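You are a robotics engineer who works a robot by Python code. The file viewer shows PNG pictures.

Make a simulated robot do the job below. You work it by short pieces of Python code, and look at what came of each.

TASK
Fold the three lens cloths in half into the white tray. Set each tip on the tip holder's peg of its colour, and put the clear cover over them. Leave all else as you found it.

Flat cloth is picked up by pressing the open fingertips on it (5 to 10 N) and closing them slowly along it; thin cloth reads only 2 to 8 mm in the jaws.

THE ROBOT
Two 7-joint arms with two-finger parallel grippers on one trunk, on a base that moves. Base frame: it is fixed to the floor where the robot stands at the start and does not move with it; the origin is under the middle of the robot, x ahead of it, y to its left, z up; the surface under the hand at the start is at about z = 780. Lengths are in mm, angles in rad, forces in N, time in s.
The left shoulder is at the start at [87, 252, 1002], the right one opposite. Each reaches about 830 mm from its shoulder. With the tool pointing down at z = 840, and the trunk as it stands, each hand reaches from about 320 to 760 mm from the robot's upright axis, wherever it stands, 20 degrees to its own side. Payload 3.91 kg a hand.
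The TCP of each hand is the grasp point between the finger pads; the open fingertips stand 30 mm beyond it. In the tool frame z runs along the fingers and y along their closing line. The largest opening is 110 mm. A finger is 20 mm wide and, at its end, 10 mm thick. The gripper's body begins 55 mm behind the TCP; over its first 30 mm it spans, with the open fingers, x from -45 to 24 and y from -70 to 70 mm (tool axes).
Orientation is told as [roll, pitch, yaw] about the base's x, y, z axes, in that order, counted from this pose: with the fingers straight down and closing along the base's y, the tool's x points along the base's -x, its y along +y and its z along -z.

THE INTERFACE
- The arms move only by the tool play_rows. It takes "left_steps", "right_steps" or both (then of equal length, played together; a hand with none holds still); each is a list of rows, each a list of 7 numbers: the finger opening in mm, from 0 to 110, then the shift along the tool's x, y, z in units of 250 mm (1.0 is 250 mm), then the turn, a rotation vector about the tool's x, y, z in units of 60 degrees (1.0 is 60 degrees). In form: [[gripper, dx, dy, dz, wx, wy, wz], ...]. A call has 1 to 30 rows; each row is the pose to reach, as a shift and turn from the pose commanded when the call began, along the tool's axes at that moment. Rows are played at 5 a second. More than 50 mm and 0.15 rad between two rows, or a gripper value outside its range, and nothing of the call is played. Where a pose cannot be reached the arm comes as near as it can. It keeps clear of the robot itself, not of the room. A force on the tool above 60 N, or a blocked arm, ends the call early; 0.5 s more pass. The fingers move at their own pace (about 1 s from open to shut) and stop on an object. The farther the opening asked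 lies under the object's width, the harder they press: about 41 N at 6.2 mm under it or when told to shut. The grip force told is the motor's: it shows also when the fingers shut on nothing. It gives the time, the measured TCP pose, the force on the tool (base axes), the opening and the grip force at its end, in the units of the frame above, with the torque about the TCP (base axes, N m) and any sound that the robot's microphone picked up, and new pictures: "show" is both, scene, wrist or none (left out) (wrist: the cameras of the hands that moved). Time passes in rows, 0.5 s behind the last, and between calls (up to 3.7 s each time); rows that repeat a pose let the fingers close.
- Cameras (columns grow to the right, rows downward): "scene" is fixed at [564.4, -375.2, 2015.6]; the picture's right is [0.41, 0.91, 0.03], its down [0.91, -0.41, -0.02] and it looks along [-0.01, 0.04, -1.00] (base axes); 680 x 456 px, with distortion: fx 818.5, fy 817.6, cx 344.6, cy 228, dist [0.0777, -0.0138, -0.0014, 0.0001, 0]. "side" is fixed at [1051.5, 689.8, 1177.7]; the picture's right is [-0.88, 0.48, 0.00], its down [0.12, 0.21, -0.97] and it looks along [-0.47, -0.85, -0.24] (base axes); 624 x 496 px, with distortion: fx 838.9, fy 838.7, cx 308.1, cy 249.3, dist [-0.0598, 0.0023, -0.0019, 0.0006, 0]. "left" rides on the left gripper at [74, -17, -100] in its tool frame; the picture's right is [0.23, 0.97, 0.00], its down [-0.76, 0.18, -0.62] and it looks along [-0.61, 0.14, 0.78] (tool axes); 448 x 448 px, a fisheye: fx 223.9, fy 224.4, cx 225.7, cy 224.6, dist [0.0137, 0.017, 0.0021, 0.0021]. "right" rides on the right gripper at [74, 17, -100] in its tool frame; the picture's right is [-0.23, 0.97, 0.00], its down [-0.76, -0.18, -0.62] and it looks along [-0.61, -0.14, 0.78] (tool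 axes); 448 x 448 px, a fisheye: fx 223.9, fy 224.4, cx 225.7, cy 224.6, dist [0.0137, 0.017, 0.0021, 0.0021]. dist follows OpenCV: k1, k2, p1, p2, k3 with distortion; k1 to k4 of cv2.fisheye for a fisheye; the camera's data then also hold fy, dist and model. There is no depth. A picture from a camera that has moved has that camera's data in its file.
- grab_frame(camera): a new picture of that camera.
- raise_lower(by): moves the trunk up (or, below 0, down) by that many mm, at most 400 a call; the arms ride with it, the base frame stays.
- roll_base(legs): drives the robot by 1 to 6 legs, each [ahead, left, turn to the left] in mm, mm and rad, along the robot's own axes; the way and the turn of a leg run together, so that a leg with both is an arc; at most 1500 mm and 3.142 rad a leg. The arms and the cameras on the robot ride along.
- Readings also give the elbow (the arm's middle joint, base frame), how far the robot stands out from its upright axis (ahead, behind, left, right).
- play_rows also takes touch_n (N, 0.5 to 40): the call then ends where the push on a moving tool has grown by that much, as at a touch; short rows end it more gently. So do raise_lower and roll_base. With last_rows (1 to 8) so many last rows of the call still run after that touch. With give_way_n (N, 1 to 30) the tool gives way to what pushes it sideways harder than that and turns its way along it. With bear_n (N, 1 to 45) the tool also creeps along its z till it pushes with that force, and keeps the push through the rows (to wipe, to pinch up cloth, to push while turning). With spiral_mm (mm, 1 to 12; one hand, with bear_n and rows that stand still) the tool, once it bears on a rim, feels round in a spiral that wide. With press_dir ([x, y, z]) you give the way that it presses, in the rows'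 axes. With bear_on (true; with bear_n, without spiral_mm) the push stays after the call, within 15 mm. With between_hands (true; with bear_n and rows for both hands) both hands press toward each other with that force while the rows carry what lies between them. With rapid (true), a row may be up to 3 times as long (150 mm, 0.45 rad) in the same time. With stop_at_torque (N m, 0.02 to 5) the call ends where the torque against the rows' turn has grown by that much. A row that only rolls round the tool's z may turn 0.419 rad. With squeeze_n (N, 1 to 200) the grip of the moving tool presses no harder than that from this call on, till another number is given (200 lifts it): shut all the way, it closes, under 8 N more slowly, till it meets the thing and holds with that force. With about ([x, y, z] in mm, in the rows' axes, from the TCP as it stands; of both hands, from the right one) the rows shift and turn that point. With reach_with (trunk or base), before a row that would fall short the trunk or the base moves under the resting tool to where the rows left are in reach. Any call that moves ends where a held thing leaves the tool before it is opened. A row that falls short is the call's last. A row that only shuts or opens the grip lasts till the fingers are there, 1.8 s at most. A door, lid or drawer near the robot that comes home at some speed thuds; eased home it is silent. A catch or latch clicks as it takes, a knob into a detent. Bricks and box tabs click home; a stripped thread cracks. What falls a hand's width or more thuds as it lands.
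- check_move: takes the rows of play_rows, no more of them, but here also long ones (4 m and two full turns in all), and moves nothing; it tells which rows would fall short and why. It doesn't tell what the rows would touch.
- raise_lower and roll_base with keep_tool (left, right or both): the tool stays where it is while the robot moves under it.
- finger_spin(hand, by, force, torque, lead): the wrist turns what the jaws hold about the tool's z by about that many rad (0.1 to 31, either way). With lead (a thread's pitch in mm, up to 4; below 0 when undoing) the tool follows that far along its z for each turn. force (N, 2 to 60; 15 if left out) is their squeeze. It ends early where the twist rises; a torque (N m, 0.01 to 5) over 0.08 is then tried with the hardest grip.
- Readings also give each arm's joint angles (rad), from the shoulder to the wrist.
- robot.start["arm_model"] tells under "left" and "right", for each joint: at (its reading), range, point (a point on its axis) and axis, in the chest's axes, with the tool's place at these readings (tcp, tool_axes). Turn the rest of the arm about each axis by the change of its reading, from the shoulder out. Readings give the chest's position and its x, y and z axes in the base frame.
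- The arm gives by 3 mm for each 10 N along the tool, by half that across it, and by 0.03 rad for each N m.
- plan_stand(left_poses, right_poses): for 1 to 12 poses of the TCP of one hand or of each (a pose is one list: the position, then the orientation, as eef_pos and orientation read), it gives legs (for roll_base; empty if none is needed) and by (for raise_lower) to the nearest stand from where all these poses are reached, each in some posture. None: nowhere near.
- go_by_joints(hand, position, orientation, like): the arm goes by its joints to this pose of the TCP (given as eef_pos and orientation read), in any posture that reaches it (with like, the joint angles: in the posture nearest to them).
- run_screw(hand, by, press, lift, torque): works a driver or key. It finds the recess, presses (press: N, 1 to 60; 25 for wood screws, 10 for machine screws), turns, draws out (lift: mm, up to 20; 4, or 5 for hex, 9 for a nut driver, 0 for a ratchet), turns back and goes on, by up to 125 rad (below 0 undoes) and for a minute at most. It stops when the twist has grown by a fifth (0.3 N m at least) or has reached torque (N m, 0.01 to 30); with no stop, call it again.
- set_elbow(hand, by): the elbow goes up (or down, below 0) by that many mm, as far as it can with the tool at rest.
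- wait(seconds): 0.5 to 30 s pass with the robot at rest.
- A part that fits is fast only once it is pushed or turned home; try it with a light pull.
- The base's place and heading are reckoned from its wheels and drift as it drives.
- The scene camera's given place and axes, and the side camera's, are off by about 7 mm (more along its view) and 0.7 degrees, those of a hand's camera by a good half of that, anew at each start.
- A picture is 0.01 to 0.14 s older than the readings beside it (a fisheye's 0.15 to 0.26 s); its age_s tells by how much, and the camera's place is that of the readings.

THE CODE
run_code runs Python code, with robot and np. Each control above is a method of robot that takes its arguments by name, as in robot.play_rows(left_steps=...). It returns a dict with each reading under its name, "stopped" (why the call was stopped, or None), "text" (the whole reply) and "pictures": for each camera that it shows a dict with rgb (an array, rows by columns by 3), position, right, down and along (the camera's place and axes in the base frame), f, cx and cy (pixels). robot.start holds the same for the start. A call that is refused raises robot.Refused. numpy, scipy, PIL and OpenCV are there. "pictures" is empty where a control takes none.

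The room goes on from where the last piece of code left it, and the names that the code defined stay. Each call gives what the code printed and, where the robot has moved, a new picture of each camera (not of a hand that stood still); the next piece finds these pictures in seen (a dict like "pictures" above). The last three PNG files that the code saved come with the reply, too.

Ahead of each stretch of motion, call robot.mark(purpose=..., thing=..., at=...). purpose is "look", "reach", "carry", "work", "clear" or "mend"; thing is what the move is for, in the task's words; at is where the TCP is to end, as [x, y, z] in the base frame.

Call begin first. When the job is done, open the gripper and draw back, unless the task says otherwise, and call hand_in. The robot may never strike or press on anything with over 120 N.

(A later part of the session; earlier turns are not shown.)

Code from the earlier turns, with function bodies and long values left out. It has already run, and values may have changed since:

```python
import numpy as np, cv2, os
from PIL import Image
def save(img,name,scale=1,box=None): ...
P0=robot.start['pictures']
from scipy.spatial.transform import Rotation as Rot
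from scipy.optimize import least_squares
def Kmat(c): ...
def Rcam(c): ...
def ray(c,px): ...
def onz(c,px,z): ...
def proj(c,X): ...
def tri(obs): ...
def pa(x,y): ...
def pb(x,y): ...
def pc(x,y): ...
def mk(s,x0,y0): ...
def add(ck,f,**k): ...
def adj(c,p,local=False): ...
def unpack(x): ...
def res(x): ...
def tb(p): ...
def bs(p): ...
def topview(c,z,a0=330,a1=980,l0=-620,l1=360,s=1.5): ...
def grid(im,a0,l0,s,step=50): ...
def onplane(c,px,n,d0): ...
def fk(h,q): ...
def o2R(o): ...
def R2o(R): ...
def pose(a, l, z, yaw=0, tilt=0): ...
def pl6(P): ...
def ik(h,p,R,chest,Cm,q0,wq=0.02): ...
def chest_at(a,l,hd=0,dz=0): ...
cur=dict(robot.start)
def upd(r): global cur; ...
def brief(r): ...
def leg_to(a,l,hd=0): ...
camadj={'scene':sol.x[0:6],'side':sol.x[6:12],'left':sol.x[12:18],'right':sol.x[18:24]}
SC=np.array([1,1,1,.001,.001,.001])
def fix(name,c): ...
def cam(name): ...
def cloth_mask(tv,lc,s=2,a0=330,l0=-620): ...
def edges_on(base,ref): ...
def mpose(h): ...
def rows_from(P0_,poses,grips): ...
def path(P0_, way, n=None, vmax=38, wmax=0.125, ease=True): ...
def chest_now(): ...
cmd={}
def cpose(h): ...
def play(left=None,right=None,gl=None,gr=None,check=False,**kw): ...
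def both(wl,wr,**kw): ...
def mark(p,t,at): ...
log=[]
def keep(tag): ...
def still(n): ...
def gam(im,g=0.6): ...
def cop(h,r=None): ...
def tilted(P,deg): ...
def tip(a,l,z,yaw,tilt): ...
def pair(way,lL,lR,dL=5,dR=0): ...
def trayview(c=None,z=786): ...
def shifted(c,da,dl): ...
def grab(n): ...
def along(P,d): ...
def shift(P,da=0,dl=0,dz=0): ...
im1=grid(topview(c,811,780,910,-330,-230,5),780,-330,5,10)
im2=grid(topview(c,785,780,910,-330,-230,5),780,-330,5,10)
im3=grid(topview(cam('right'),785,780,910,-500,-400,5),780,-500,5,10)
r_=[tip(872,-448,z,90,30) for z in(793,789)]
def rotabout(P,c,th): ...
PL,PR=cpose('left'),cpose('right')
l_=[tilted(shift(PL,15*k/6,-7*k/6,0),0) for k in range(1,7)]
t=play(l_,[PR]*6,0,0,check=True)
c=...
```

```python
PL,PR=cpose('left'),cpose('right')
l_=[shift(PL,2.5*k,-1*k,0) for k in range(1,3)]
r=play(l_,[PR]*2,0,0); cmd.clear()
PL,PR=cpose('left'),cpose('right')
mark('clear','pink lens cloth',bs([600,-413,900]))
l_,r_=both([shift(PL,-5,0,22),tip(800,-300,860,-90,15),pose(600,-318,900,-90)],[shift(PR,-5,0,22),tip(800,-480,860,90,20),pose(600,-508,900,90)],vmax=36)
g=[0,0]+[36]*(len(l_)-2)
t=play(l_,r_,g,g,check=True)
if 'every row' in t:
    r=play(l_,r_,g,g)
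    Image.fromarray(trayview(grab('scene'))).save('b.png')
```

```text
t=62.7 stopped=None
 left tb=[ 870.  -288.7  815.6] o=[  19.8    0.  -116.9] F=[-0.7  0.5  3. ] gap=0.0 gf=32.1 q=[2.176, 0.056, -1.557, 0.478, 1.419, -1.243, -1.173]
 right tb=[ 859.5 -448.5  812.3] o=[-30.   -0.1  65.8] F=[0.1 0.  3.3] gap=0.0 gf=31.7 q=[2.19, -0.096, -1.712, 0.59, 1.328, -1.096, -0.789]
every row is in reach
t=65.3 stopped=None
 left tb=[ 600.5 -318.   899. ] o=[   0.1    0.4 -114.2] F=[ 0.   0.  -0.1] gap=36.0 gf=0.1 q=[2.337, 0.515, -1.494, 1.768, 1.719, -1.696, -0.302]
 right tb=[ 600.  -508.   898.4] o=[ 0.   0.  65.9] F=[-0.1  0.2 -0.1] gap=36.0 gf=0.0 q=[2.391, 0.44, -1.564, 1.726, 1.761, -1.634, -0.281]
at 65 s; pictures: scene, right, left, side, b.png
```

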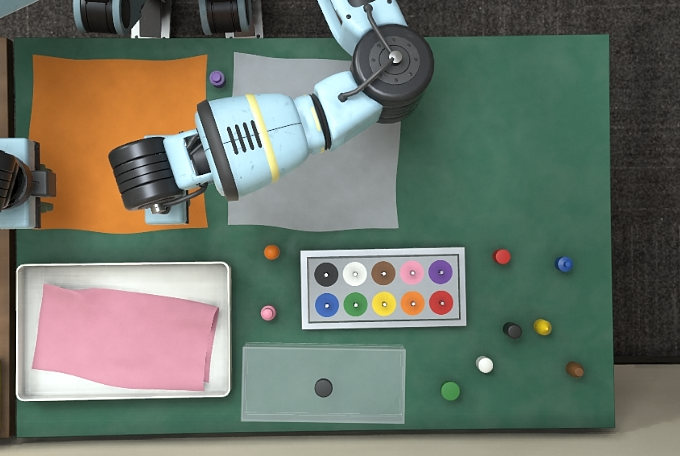

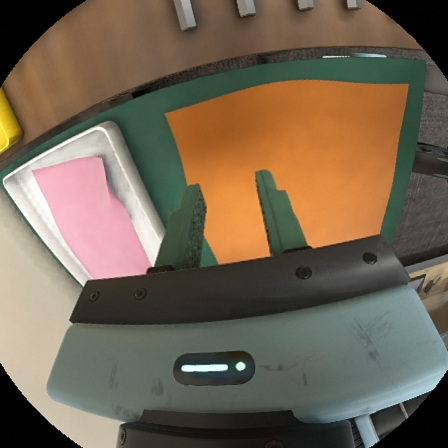

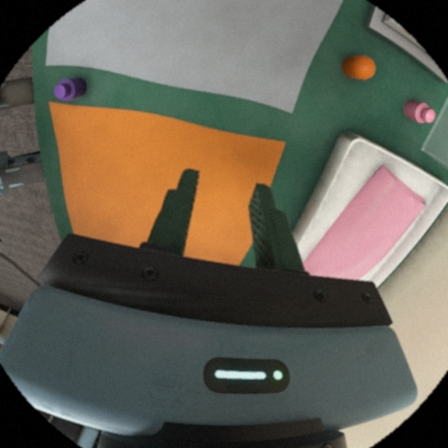

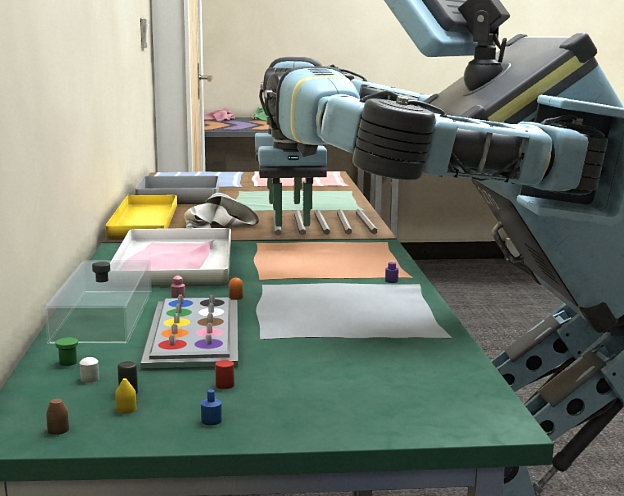

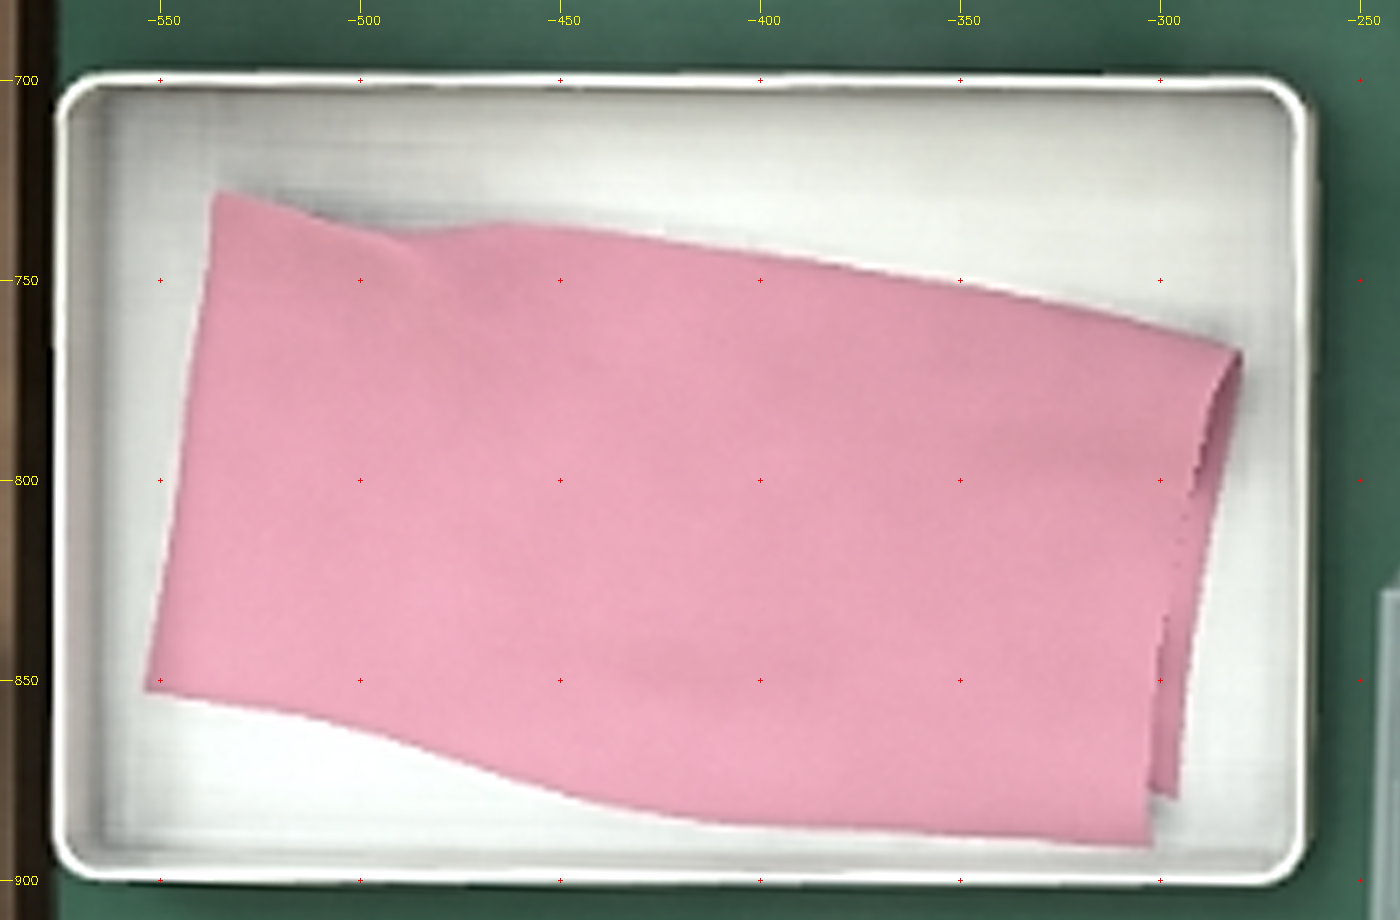

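```python
keep('hover orange')
def midline(h,lcol,box=(360,700,-620,60,2),kind='orange',c=None):
    a0,a1,l0,l1,s=box
    tv=topview(c or cam(h),782,*box).astype(float)
    out=[]
    for l in lcol:
        j=int((l-l0)*s); col=tv[:,j-2:j+3].mean(1); rg=col[:,0]/(col[:,1]+1)
        lo=np.median(np.r_[rg[int((376-a0)*s):int((380-a0)*s)],rg[int((668-a0)*s):int((676-a0)*s)]]); 
        r=col[:,0]
        def edge(i0,i1):
            seg=cv2.GaussianBlur(r[i0:i1].reshape(-1,1),(0,0),2).ravel(); d=np.abs(np.gradient(seg)); k=np.argmax(d[2:-2])+2; w=d[k-2:k+3]; return (i0+(w*np.arange(k-2,k+3)).sum()/w.sum())/s+a0
        n=edge(int((376-a0)*s),int((420-a0)*s)); f=edge(int((630-a0)*s),int((676-a0)*s)); out.append((l,round(n,1),round(f,1),round((n+f)/2,1)))
    return out
print('right',midline('right',[-540,-516,-490])); print('left',midline('left',[-300,-330,-350]))
print('scene',midline('scene',[-535,-514,-490,-334,-310],c=fix('scene',log[0][1]['scene'])))
box=(360,700,-620,-180,1.5)
ref0=topview(fix('scene',log[0][1]['scene']),782,*box)
Image.fromarray(np.hstack([edges_on(grid(topview(cam(h),782,*box),360,-620,1.5),ref0) for h in('right','left')])).save('a.png')
l_,r_=both([pose(528,-331,816,-90)],[pose(520,-520,815,90)],vmax=25); t=play(l_,r_,36,36,check=True)
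```

```text
right [(-540, np.float64(388.0), np.float64(647.5), np.float64(517.8)), (-516, np.float64(391.5), np.float64(647.5), np.float64(519.5)), (-490, np.float64(394.5), np.float64(649.5), np.float64(522.0))]
left [(-300, np.float64(399.0), np.float64(655.5), np.float64(527.2)), (-330, np.float64(403.5), np.float64(655.5), np.float64(529.5)), (-350, np.float64(405.0), np.float64(639.5), np.float64(522.3))]
scene [(-535, np.float64(388.0), np.float64(646.5), np.float64(517.3)), (-514, np.float64(391.0), np.float64(646.5), np.float64(518.7)), (-490, np.float64(394.0), np.float64(648.0), np.float64(521.0)), (-334, np.float64(393.5), np.float64(648.5), np.float64(521.0)), (-310, np.float64(406.5), np.float64(648.0), np.float64(527.2))]
every row is in reach
at 65 s; pictures: scene, side, a.png
```

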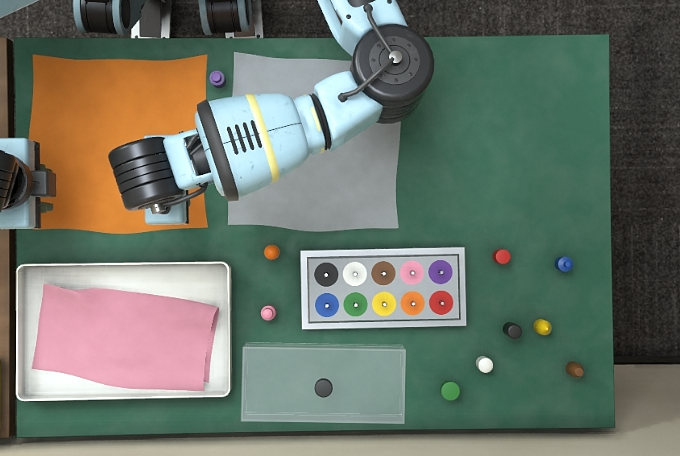

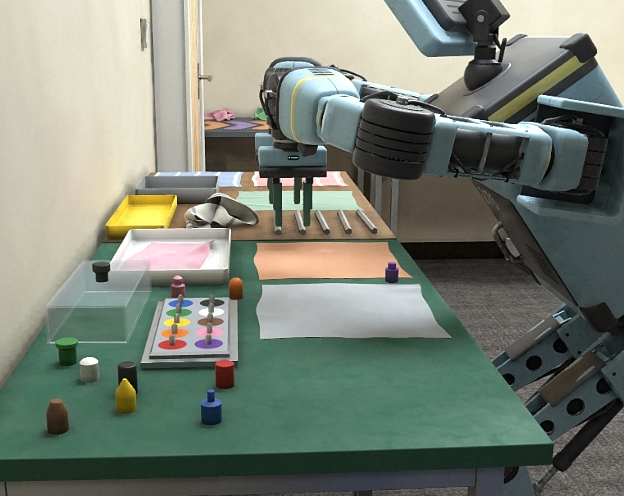

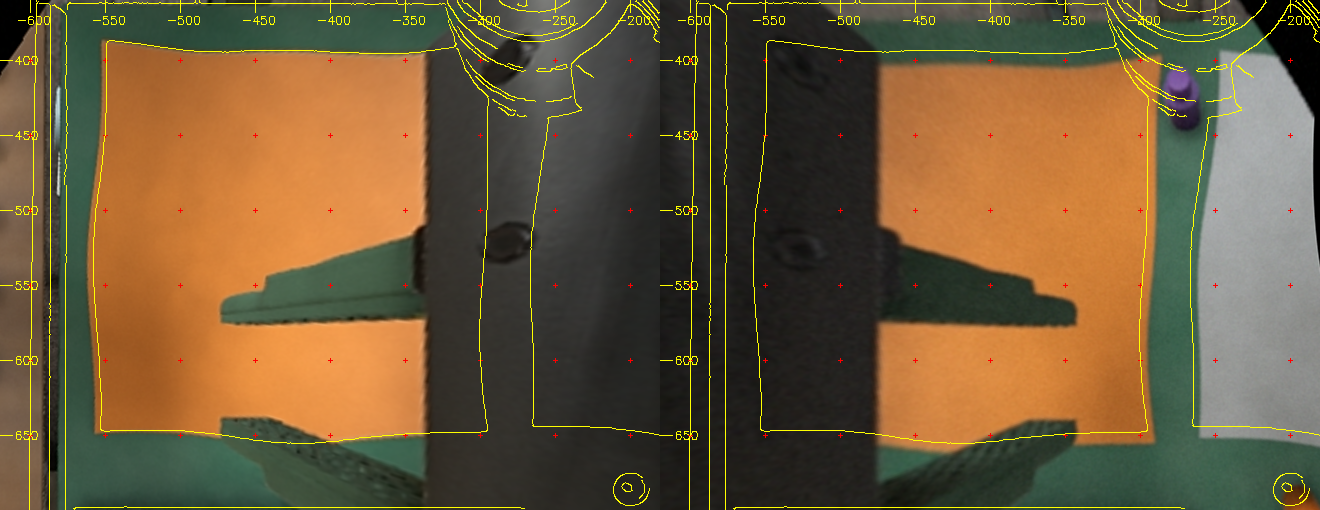

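```python
def fingerpts(h,c_,z=30):
    p=np.array(c_[h+'_eef_pos']);R=o2R(c_[h+'_orientation']);g=c_[h+'_finger_gap']/2
    return np.array([p+R@[x,sy*y,z] for sy in(-1,1) for x,y in((10,g),(-10,g),(10,g+10))])
tags=[t for t,_,_ in log]; print(tags)
out=[]
for h in('right','left'):
    row=[]
    for pics,c_,bx in ((P0,robot.start,(125,140,345,240)),(log[tags.index('hover orange')][1],log[tags.index('hover orange')][2],(160,140,290,240))):
        c=pics[h]; x0,y0,x1,y1=bx; s=4.3
        im=gam(cv2.resize(c['rgb'][y0:y1,x0:x1],None,fx=s,fy=s,interpolation=cv2.INTER_CUBIC),.7)
        for cc,col in((c,(255,0,0)),(fix(h,c),(255,255,0))):
            for u in proj(cc,fingerpts(h,c_)):
                v=(u-[x0,y0]+.5)*s-.5; cv2.circle(im,(int(round(v[0])),int(round(v[1]))),2,col,-1)
        row.append(im)
    out.append(np.hstack(row))
Image.fromarray(np.vstack(out)).save('a.png')
```

```text
['hover pink', 'press pink', 'pinch pink', 'pinch pink 2', 'hang pink', 'before tray 1', 'far 1', 'laid 1', 'far 1b', 'released 1', 'stroke', 'pins hover', 'hover orange']
at 65 s; pictures: a.png
```

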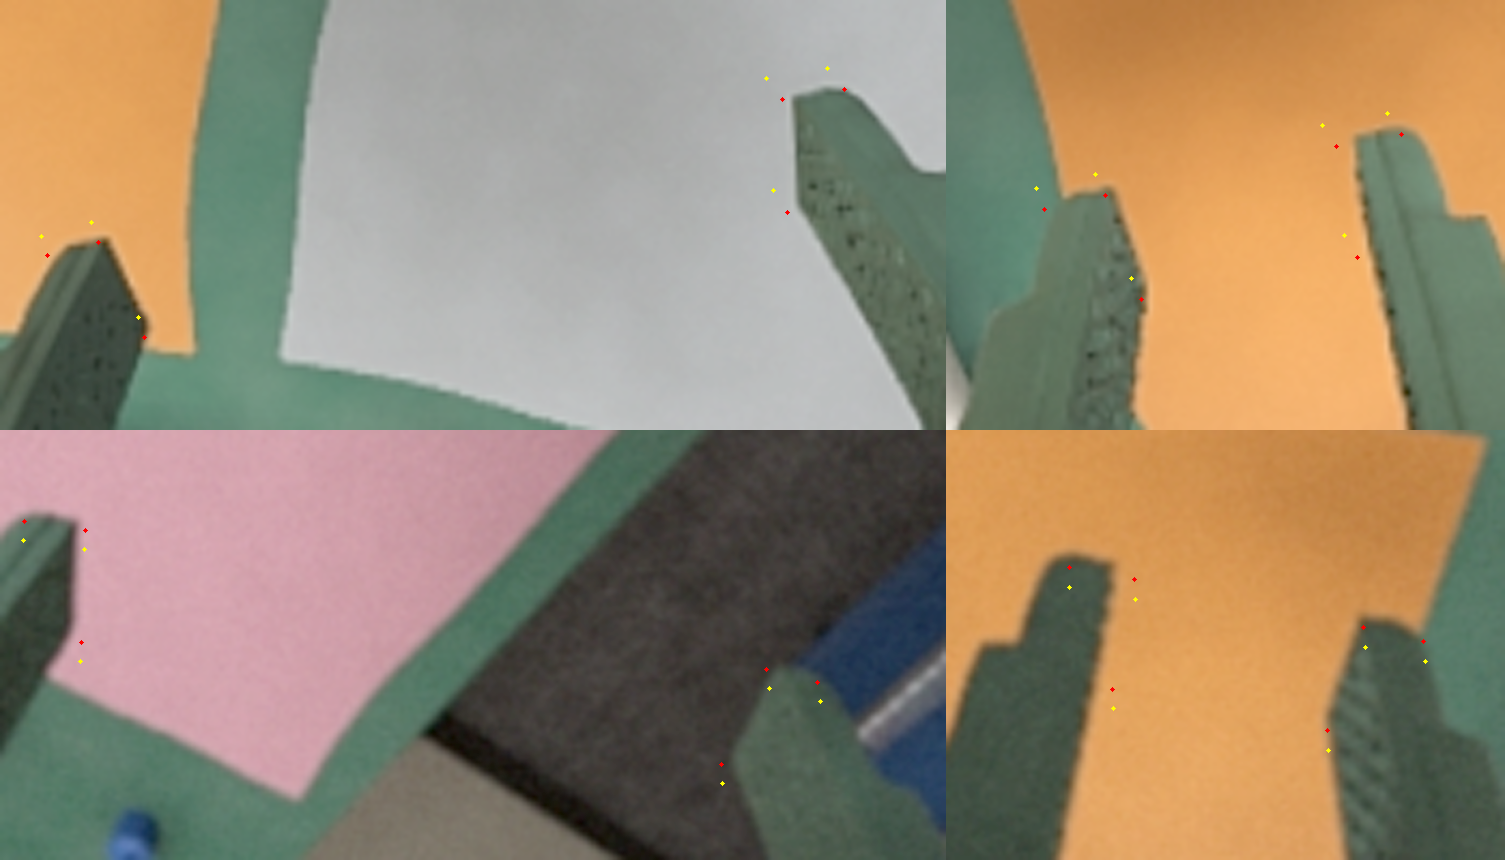

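```python
def q_(x,y,x0,xo=0,yo=0): return ((x-xo+.5)/4.3-.5+x0,(y-yo+.5)/4.3-.5+140)
fo={'right':[(110.2,-1,10,q_(106,238,125)),(110.2,-1,-10,q_(149,325,125)),(110.2,1,10,q_(792,97,125)),(110.2,1,-10,q_(798,204,125)),
             (36,-1,10,q_(1112,187,160,946)),(36,-1,-10,q_(1146,288,160,946)),(36,1,10,q_(1355,137,160,946))],
    'left':[(110.2,-1,10,q_(78,521,125,0,430)),(110.2,-1,-10,q_(73,627,125,0,430)),(110.2,1,10,q_(776,663,125,0,430)),(110.2,1,-10,q_(732,755,125,0,430)),
            (36,-1,10,q_(1115,563,160,946,430)),(36,1,10,q_(1360,617,160,946,430)),(36,1,-10,q_(1327,715,160,946,430))]}
st=robot.start
def fres(x):
    r=[]
    for i,h in enumerate(('right','left')):
        c=adj(P0[h],x[6*i:6*i+6]*SC,True); p=np.array(st[h+'_eef_pos']);R=o2R(st[h+'_orientation'])
        for g,sy,xx,px in fo[h]:
            r+=list((proj(c,p+R@[xx*(1+x[14]/10),sy*(g/2+x[12]),30+x[13]])-px)/0.4)
        r+=list(x[6*i:6*i+6]/np.array([2,2,2.5,4,4,4]))
    r+=[x[12]/1,x[13]/1,x[14]/.7]
    return np.array(r)
s2=least_squares(fres,np.zeros(15)); print(s2.x[:6],s2.x[6:12],s2.x[12:]); print(s2.fun*.4)
camadj['right']=s2.x[:6]; camadj['left']=s2.x[6:12]
print('right',midline('right',[-540,-516,-490])); print('left',midline('left',[-300,-330,-340]))
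Image.fromarray(np.hstack([edges_on(grid(topview(cam(h),782,*box),360,-620,1.5),ref0) for h in('right','left')])).save('a.png')
```

```text
[-1.46  1.14 -1.96 -0.38 -0.24 -3.3 ] [-0.81  0.82  1.63 -1.18  1.75 -0.54] [ 1.13  0.35 -0.51]
[ 0.09 -0.04  0.07  0.53  0.38  0.04 -0.14 -0.27 -0.03  0.14 -0.21 -0.53 -0.18  0.15 -0.29  0.23 -0.31 -0.04 -0.02 -0.33  0.12  0.03  0.33  0.46
  0.15  0.54  0.12  0.24 -0.33 -0.12  0.   -0.74 -0.33 -0.31 -0.16  0.16  0.26 -0.12  0.18 -0.05  0.45  0.14 -0.29]
right [(-540, np.float64(392.5), np.float64(650.5), np.float64(521.5)), (-516, np.float64(396.0), np.float64(650.5), np.float64(523.2)), (-490, np.float64(398.5), np.float64(652.5), np.float64(525.5))]
left [(-300, np.float64(397.5), np.float64(656.5), np.float64(527.0)), (-330, np.float64(402.0), np.float64(657.0), np.float64(529.5)), (-340, np.float64(403.5), np.float64(657.5), np.float64(530.5))]
at 65 s; pictures: a.png
```

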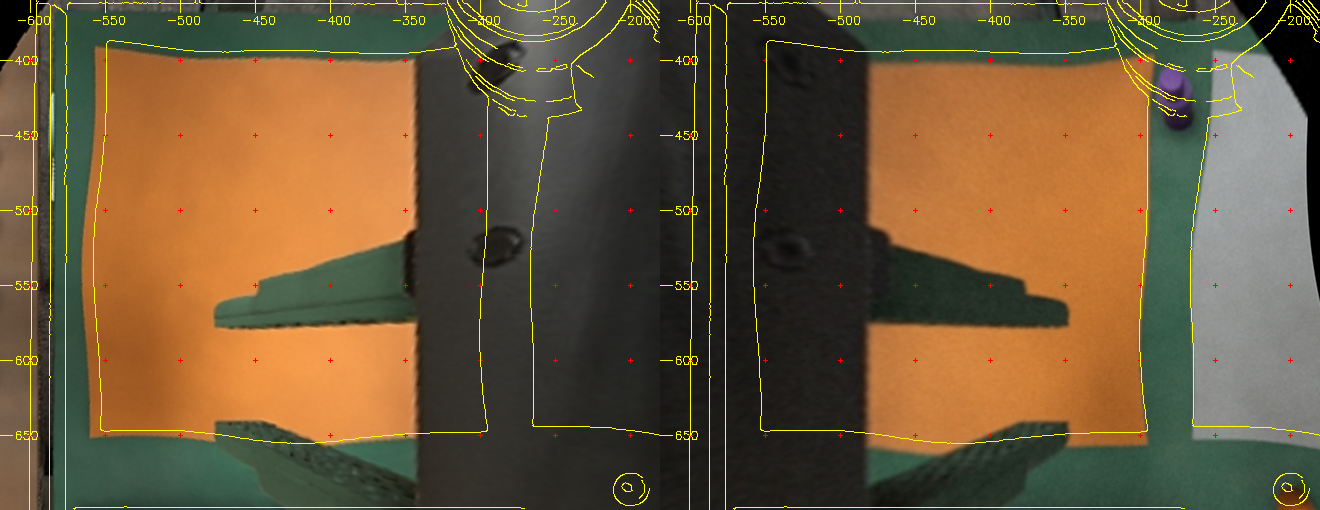

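```python
mark('reach','orange lens cloth',bs([528,-430,810]))
l_,r_=both([pose(535,-337,835,-90,.45),pose(532,-338,813.5,-90,.45)],[pose(528,-522,833,90,-.4),pose(524.5,-523,811.5,90,-.4)],vmax=26)
r=play(l_,r_,36,36)
r=play(*still(4),36,36,bear_n=9); print(cop('left'),cop('right'))
```

```text
t=67.2 stopped=None
 left tb=[ 532.6 -337.2  812.3] o=[   0.1    0.4 -114.2] F=[ 0.1 -0.1  0.1] gap=36.0 gf=0.1 q=[2.21, 0.529, -1.587, 2.035, 1.578, -1.564, -0.065]
 right tb=[ 524.2 -522.6  810.4] o=[ 0.5  0.  66. ] F=[0.1 0.1 0.1] gap=36.0 gf=0.1 q=[2.265, 0.546, -1.655, 2.066, 1.611, -1.503, -0.059]
t=68.1 stopped=None
 left tb=[ 532.5 -337.4  810.3] o=[   0.4    0.3 -114.2] F=[-0.2  1.1  8.9] gap=36.0 gf=0.2 q=[2.204, 0.529, -1.588, 2.037, 1.567, -1.56, -0.063]
 right tb=[ 524.7 -522.4  808.8] o=[ 0.4  0.1 66. ] F=[ 0.1 -0.9  9.4] gap=36.0 gf=0.1 q=[2.26, 0.545, -1.655, 2.063, 1.607, -1.503, -0.061]
[-6.2  3.   8.9] [-6.3 -7.   9.4]
at 68 s; pictures: scene, right, left, side
```

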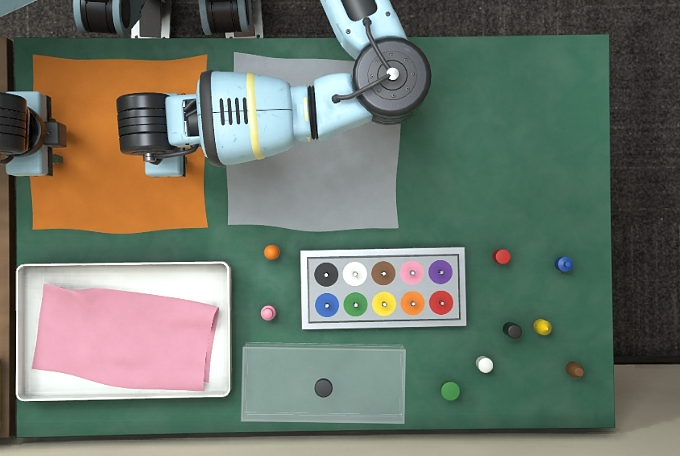

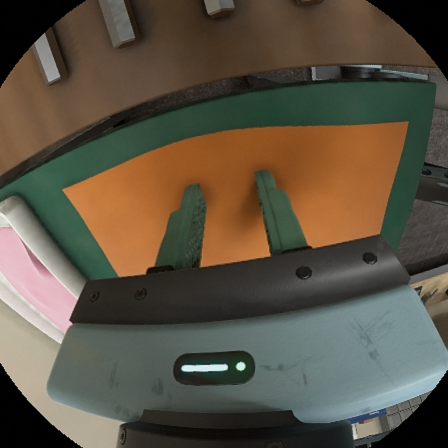

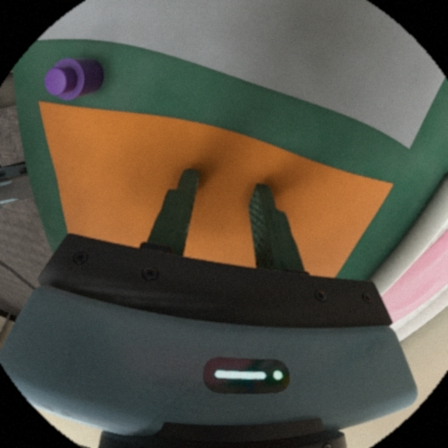

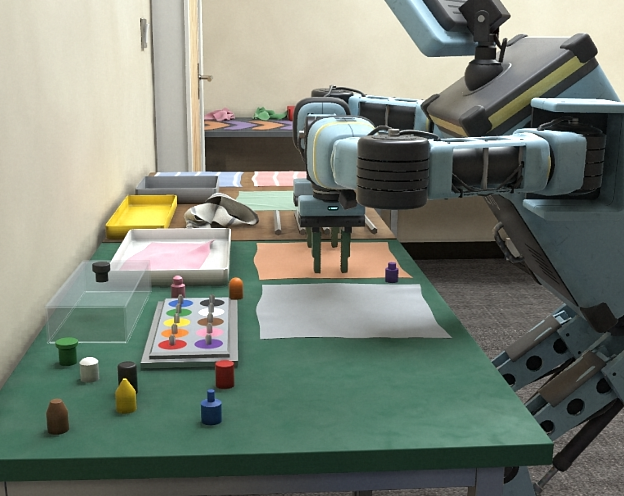

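```python
keep('press orange')
def edges_at(h,dl,c=None):
    c=c or cam(h); p=tb(mpose(h)[0]); z=p[2]-30+0.3
    aa=np.arange(p[0]-150,p[0]+150,.25); l=p[1]+dl
    Pp=bs(np.c_[aa,np.full_like(aa,l),np.full_like(aa,z)]); uv=proj(c,Pp).astype(np.float32)
    v=cv2.remap(c['rgb'],uv[:,0:1],uv[:,1:2],cv2.INTER_LINEAR)[:,0].astype(float)
    r=cv2.GaussianBlur(v[:,0:1],(0,0),4).ravel(); d=np.gradient(r)
    n=aa[10+np.argmax(d[10:280])]-p[0]; f=aa[-280+np.argmin(d[-280:-10])]-p[0]
    return round(n,1),round(f,1),round((n+f)/2,1)
for h,sg in(('left',1),('right',-1)): print(h,[edges_at(h,sg*d) for d in(0,15,28)])
mark('work','orange lens cloth',bs([528,-430,810]))
g=[36,30,24,18,12,0,0]
PL,PR=tilted(cpose('left'),-.2),tilted(cpose('right'),-.2)
r=play([PL]*7,[PR]*7,g,g); cmd.clear(); print(cop('left'),cop('right'))
for h,sg in(('left',1),('right',-1)): print(h,[edges_at(h,sg*d,grab(h)) for d in(0,15,28)])
```

```text
left [(np.float64(-132.0), np.float64(125.2), np.float64(-3.4)), (np.float64(-134.0), np.float64(125.2), np.float64(-4.4)), (np.float64(-136.0), np.float64(124.8), np.float64(-5.6))]
right [(np.float64(-132.2), np.float64(125.0), np.float64(-3.6)), (np.float64(-134.5), np.float64(125.0), np.float64(-4.8)), (np.float64(-136.0), np.float64(126.2), np.float64(-4.9))]
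t=74.8 stopped=None
 left tb=[ 531.5 -337.5  810.8] o=[   0.5    0.  -114.2] F=[-2.2 -1.5  8.8] gap=2.7 gf=7.6 q=[2.203, 0.532, -1.585, 2.042, 1.567, -1.557, -0.059]
 right tb=[ 524.7 -522.2  809. ] o=[ 0.3 -0.1 65.8] F=[2.3 1.4 8.3] gap=2.0 gf=7.5 q=[2.26, 0.546, -1.653, 2.065, 1.606, -1.501, -0.058]
[4.5 8.9 8.8] [-9.6 -5.5  8.3]
left [(np.float64(-113.2), np.float64(109.0), np.float64(-2.1)), (np.float64(-115.2), np.float64(108.5), np.float64(-3.4)), (np.float64(-116.8), np.float64(108.0), np.float64(-4.4))]
right [(np.float64(-113.8), np.float64(108.5), np.float64(-2.6)), (np.float64(-115.5), np.float64(108.5), np.float64(-3.5)), (np.float64(-116.8), np.float64(109.5), np.float64(-3.6))]
at 75 s; pictures: scene, right, left, side
```

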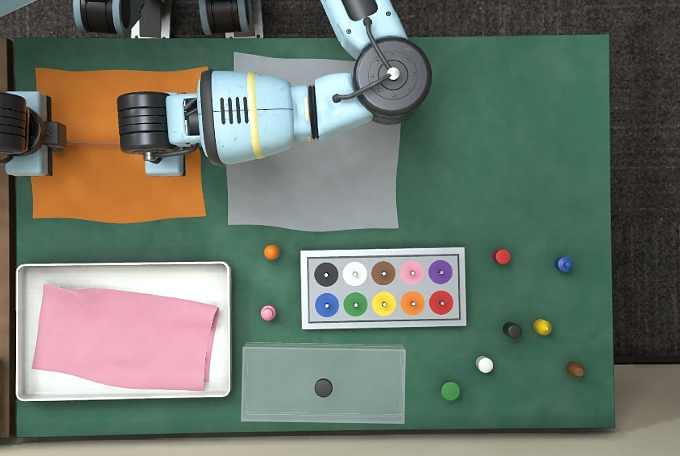

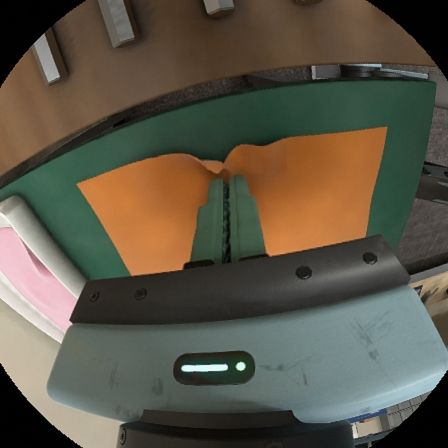

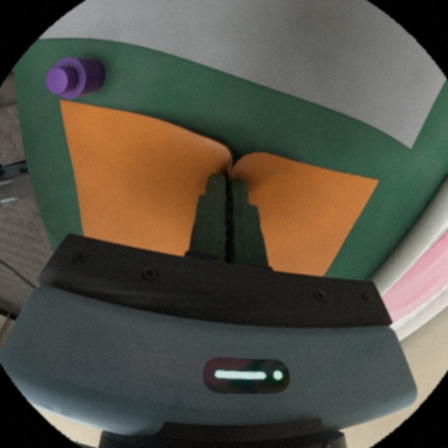

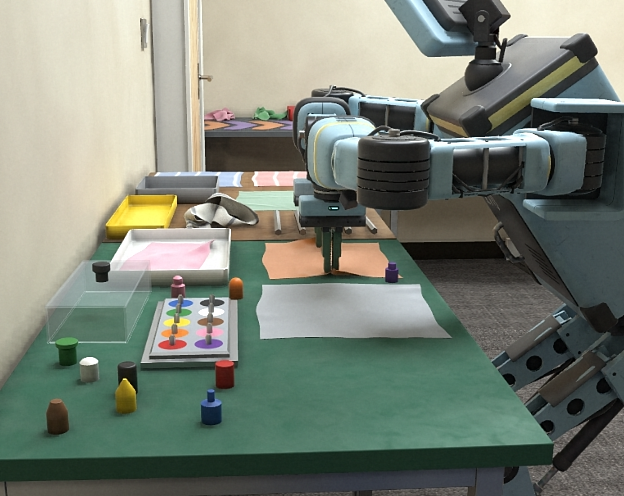

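```python
keep('pinch orange')
for h in('left','right'):
    p,R=mpose(h); cmd[h]=(p+[0,0,-2.6],R)
mark('carry','orange lens cloth',tip(880,-415,925,-90,32)[0])
wl=[pose(533,-342,850,-90),pose(548,-343,925,-90),pose(600,-338,975,-90,3)]+[tip(770,-326,955,-90,18),tip(883,-322.5,928,-90,32)]
wr=[pose(526,-527,849,90),pose(542,-528,924,90),pose(594,-523,974,90,3)]+[tip(765,-511,954,90,18),tip(878,-507.5,927,90,32)]
l_,r_=both(wl,wr,vmax=24); print(len(l_))
t=play(l_,r_,0,0,check=True)
if 'every row' in t: r=play(l_,r_,0,0)
```

```text
21
every row is in reach
t=79.5 stopped=None
 left tb=[ 868.9 -323.6  949.7] o=[  31.6    0.2 -114.5] F=[-0.4 -0.3 -0.2] gap=2.0 gf=4.1 q=[2.354, 0.119, -1.508, 0.752, 1.288, -1.3, -0.916]
 right tb=[ 862.7 -507.6  949. ] o=[-31.4   0.5  65.8] F=[-0.1  0.1  0. ] gap=2.0 gf=7.2 q=[2.396, 0.068, -1.618, 0.735, 1.379, -1.274, -0.871]
at 80 s; pictures: scene, right, left, side
```

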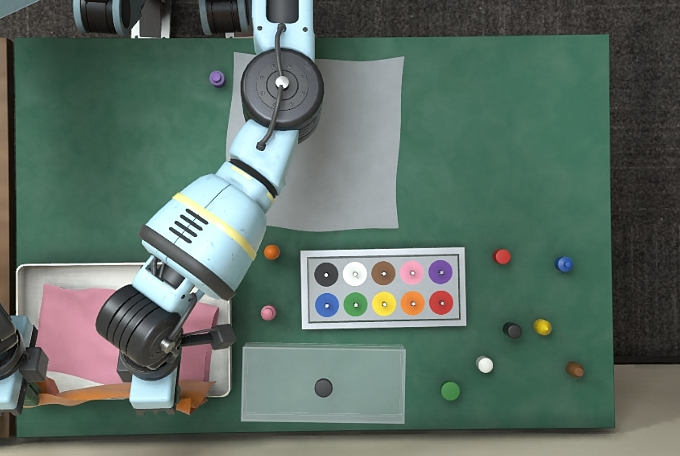

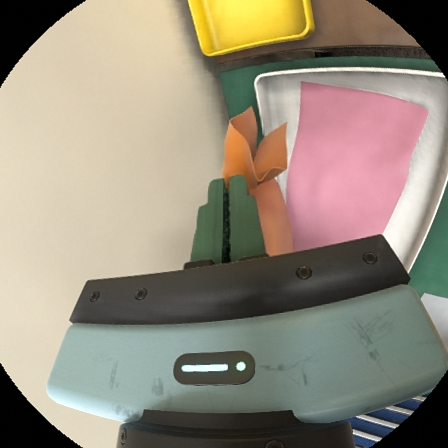

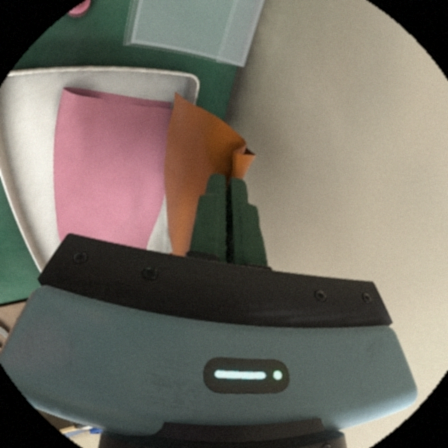

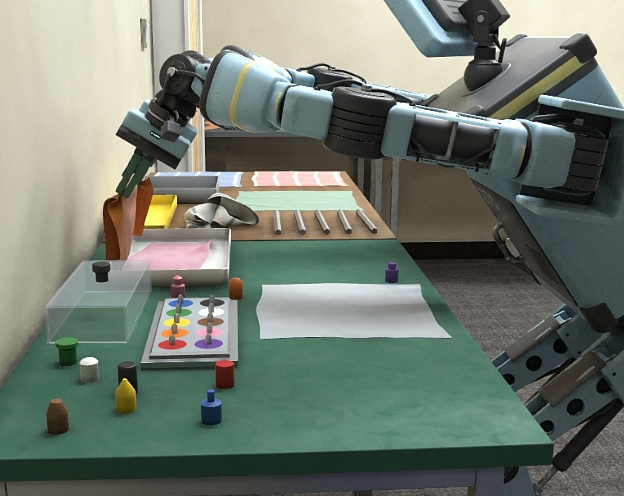

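```python
keep('far 2')
Image.fromarray(grid(topview(cam('scene'),805,800,950,-600,-230,3.5),800,-600,3.5)).save('a.png')
a=cv2.resize(seen['right']['rgb'][80:260,180:320],None,fx=5,fy=5,interpolation=cv2.INTER_CUBIC)
b=cv2.resize(seen['left']['rgb'][80:260,140:280],None,fx=5,fy=5,interpolation=cv2.INTER_CUBIC)
Image.fromarray(gam(np.hstack([a,b]),.8)).save('b.png')
save(gam(seen['side']['rgb'],.7),'c.png',8,(85,165,200,285))
```

```text
at 80 s; pictures: a.png, b.png, c.png
```

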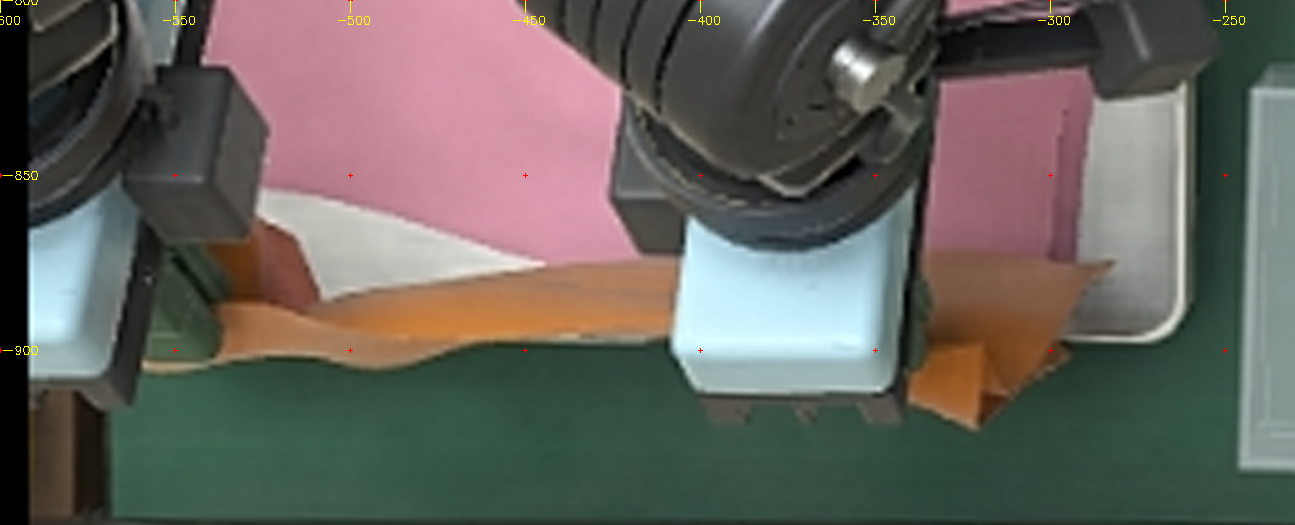

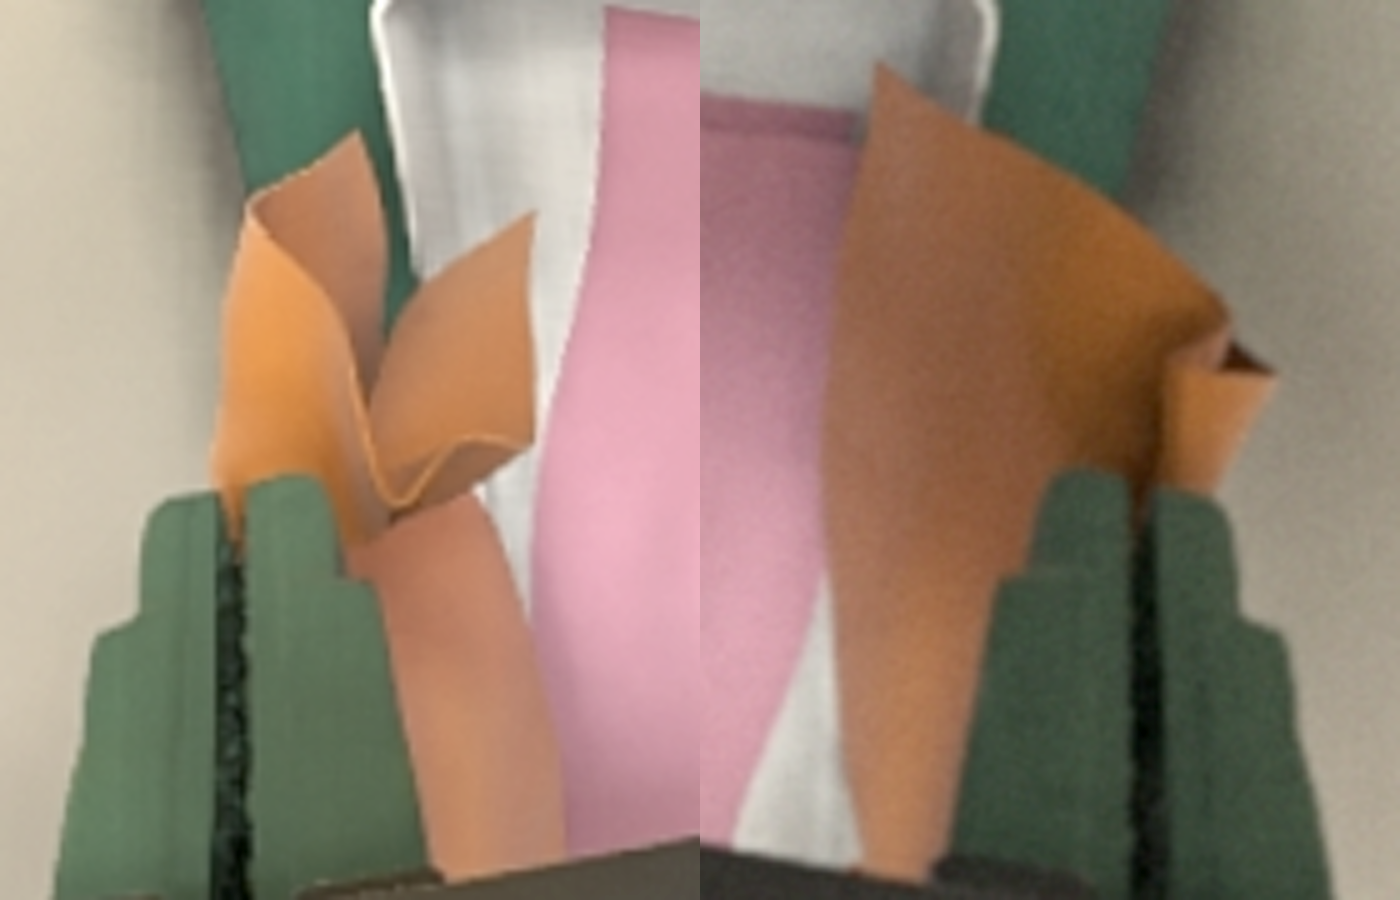

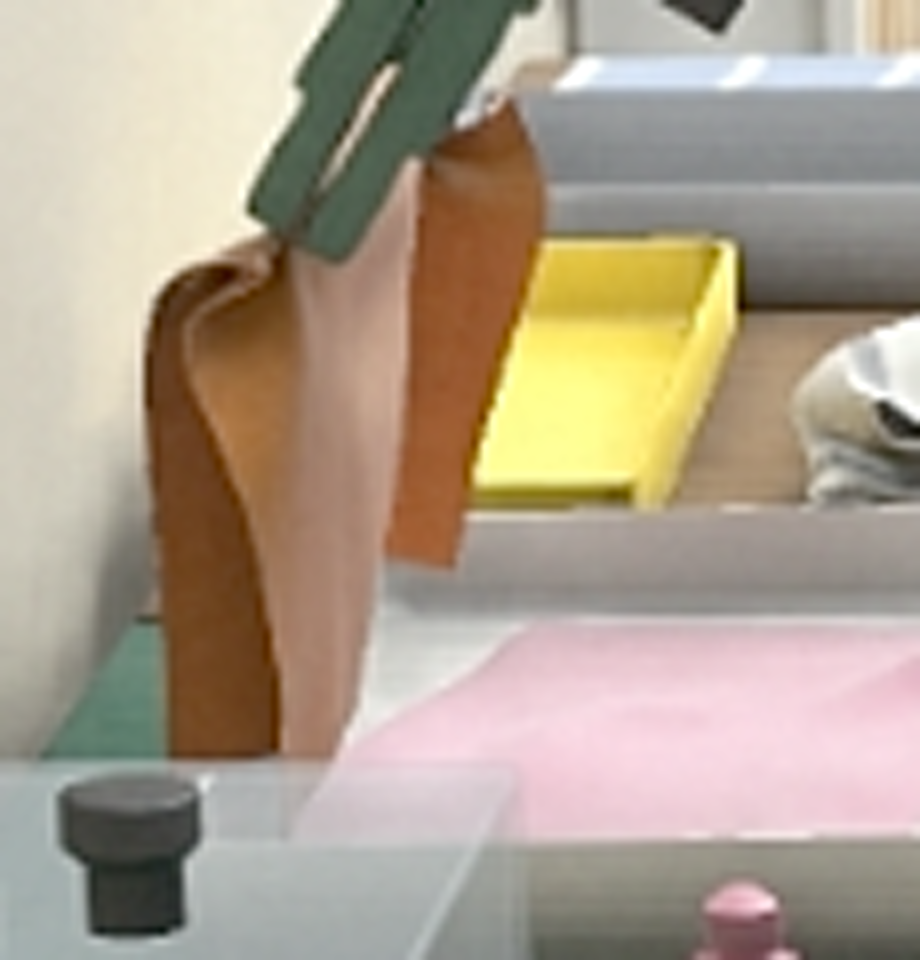

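```python
way=[(872,908,33),(850,888,34),(820,860,35),(790,833,35),(762,811,35),(748,803,35)]
wl,wr=pair(way,-323,-507.5,dL=6,dR=0)
l_,r_=both(wl,wr,vmax=14); print(len(l_)); r=play(l_,r_,0,0)
Image.fromarray(trayview(grab('scene'),790)).save('a.png')
```

```text
15
t=83.3 stopped=None
 left tb=[ 736.5 -323.5  828.9] o=[  35.1   -0.3 -114.1] F=[-0.1 -0.3  0. ] gap=2.0 gf=5.0 q=[2.241, 0.48, -1.684, 1.684, 1.011, -1.279, -0.248]
 right tb=[ 730.5 -508.4  825.4] o=[-34.5   0.3  65.7] F=[0.1 0.5 0.1] gap=2.0 gf=7.2 q=[2.302, 0.407, -1.773, 1.663, 1.056, -1.251, -0.183]
at 83 s; pictures: scene, right, left, side, a.png
```

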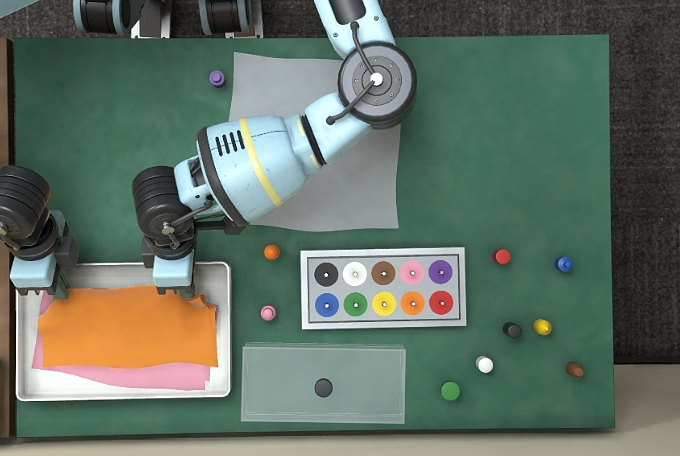

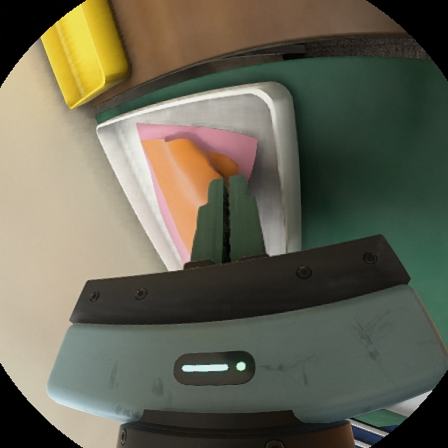

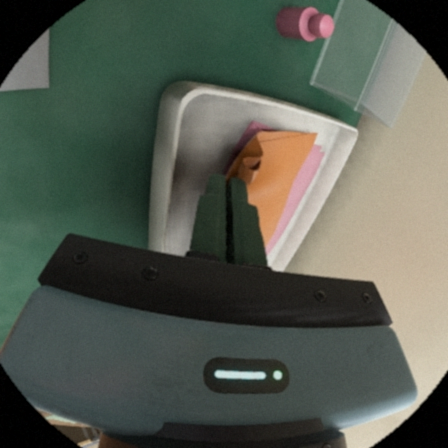

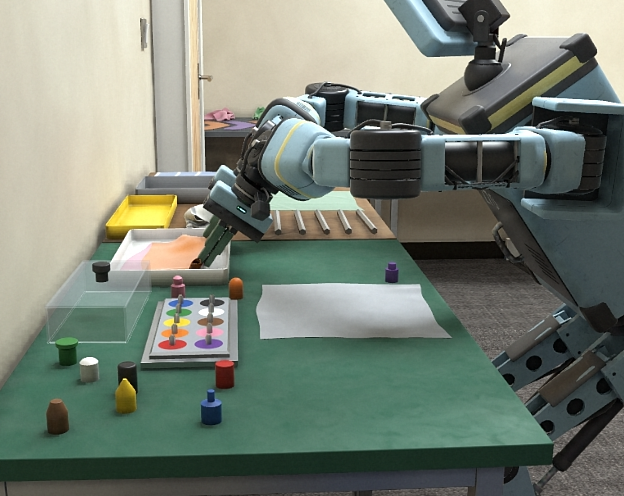

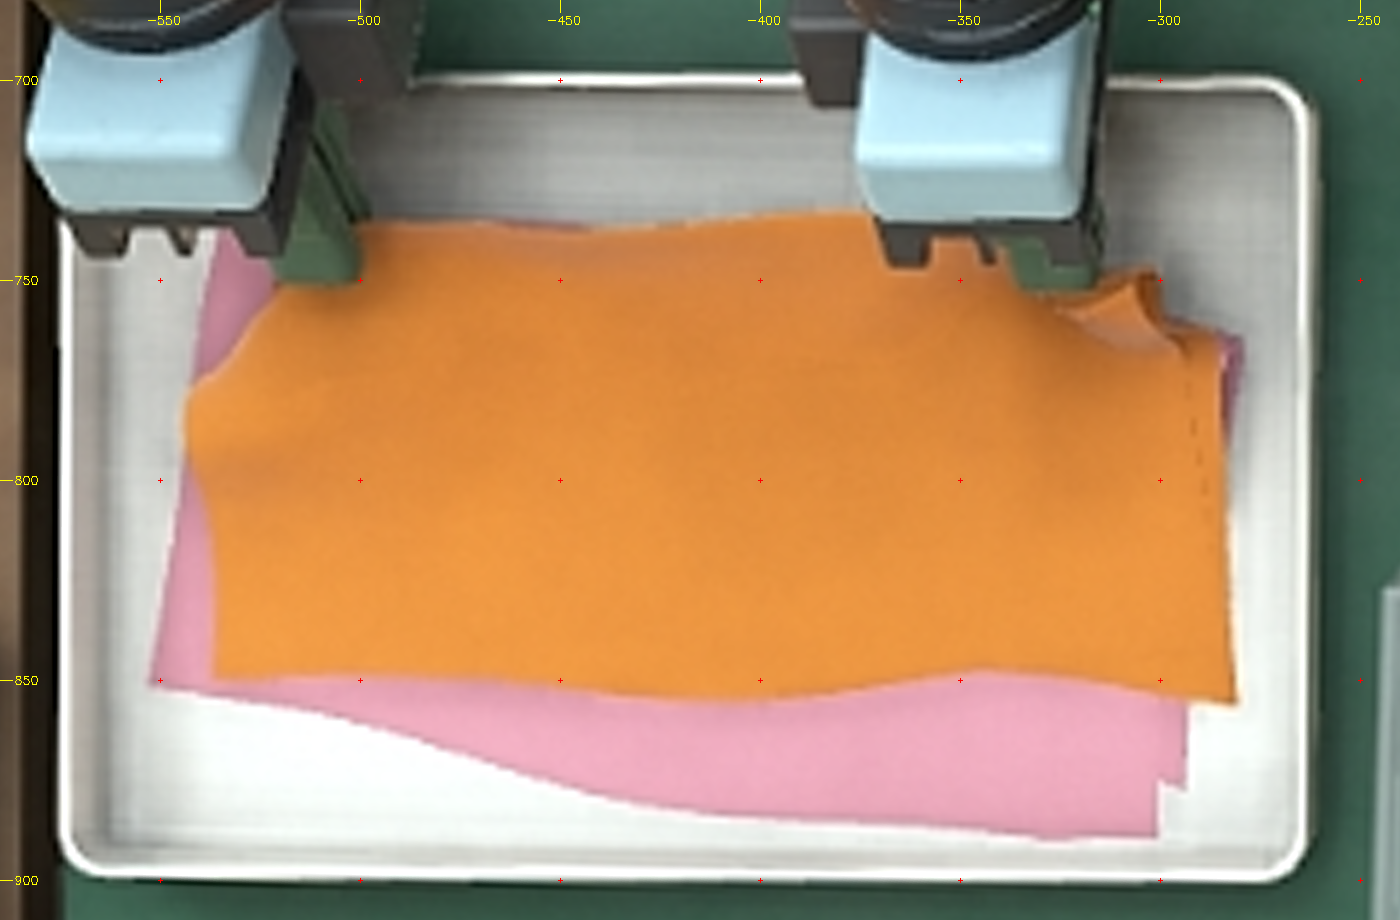

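```python
keep('laid 2')
a=cv2.resize(seen['right']['rgb'][110:230,125:275],None,fx=5,fy=5,interpolation=cv2.INTER_CUBIC)
b=cv2.resize(seen['left']['rgb'][110:230,200:350],None,fx=5,fy=5,interpolation=cv2.INTER_CUBIC)
Image.fromarray(gam(np.hstack([a,b]),.8)).save('b.png')
save(gam(seen['side']['rgb'],.9),'c.png',9,(105,220,240,290))
```

```text
at 83 s; pictures: b.png, c.png
```

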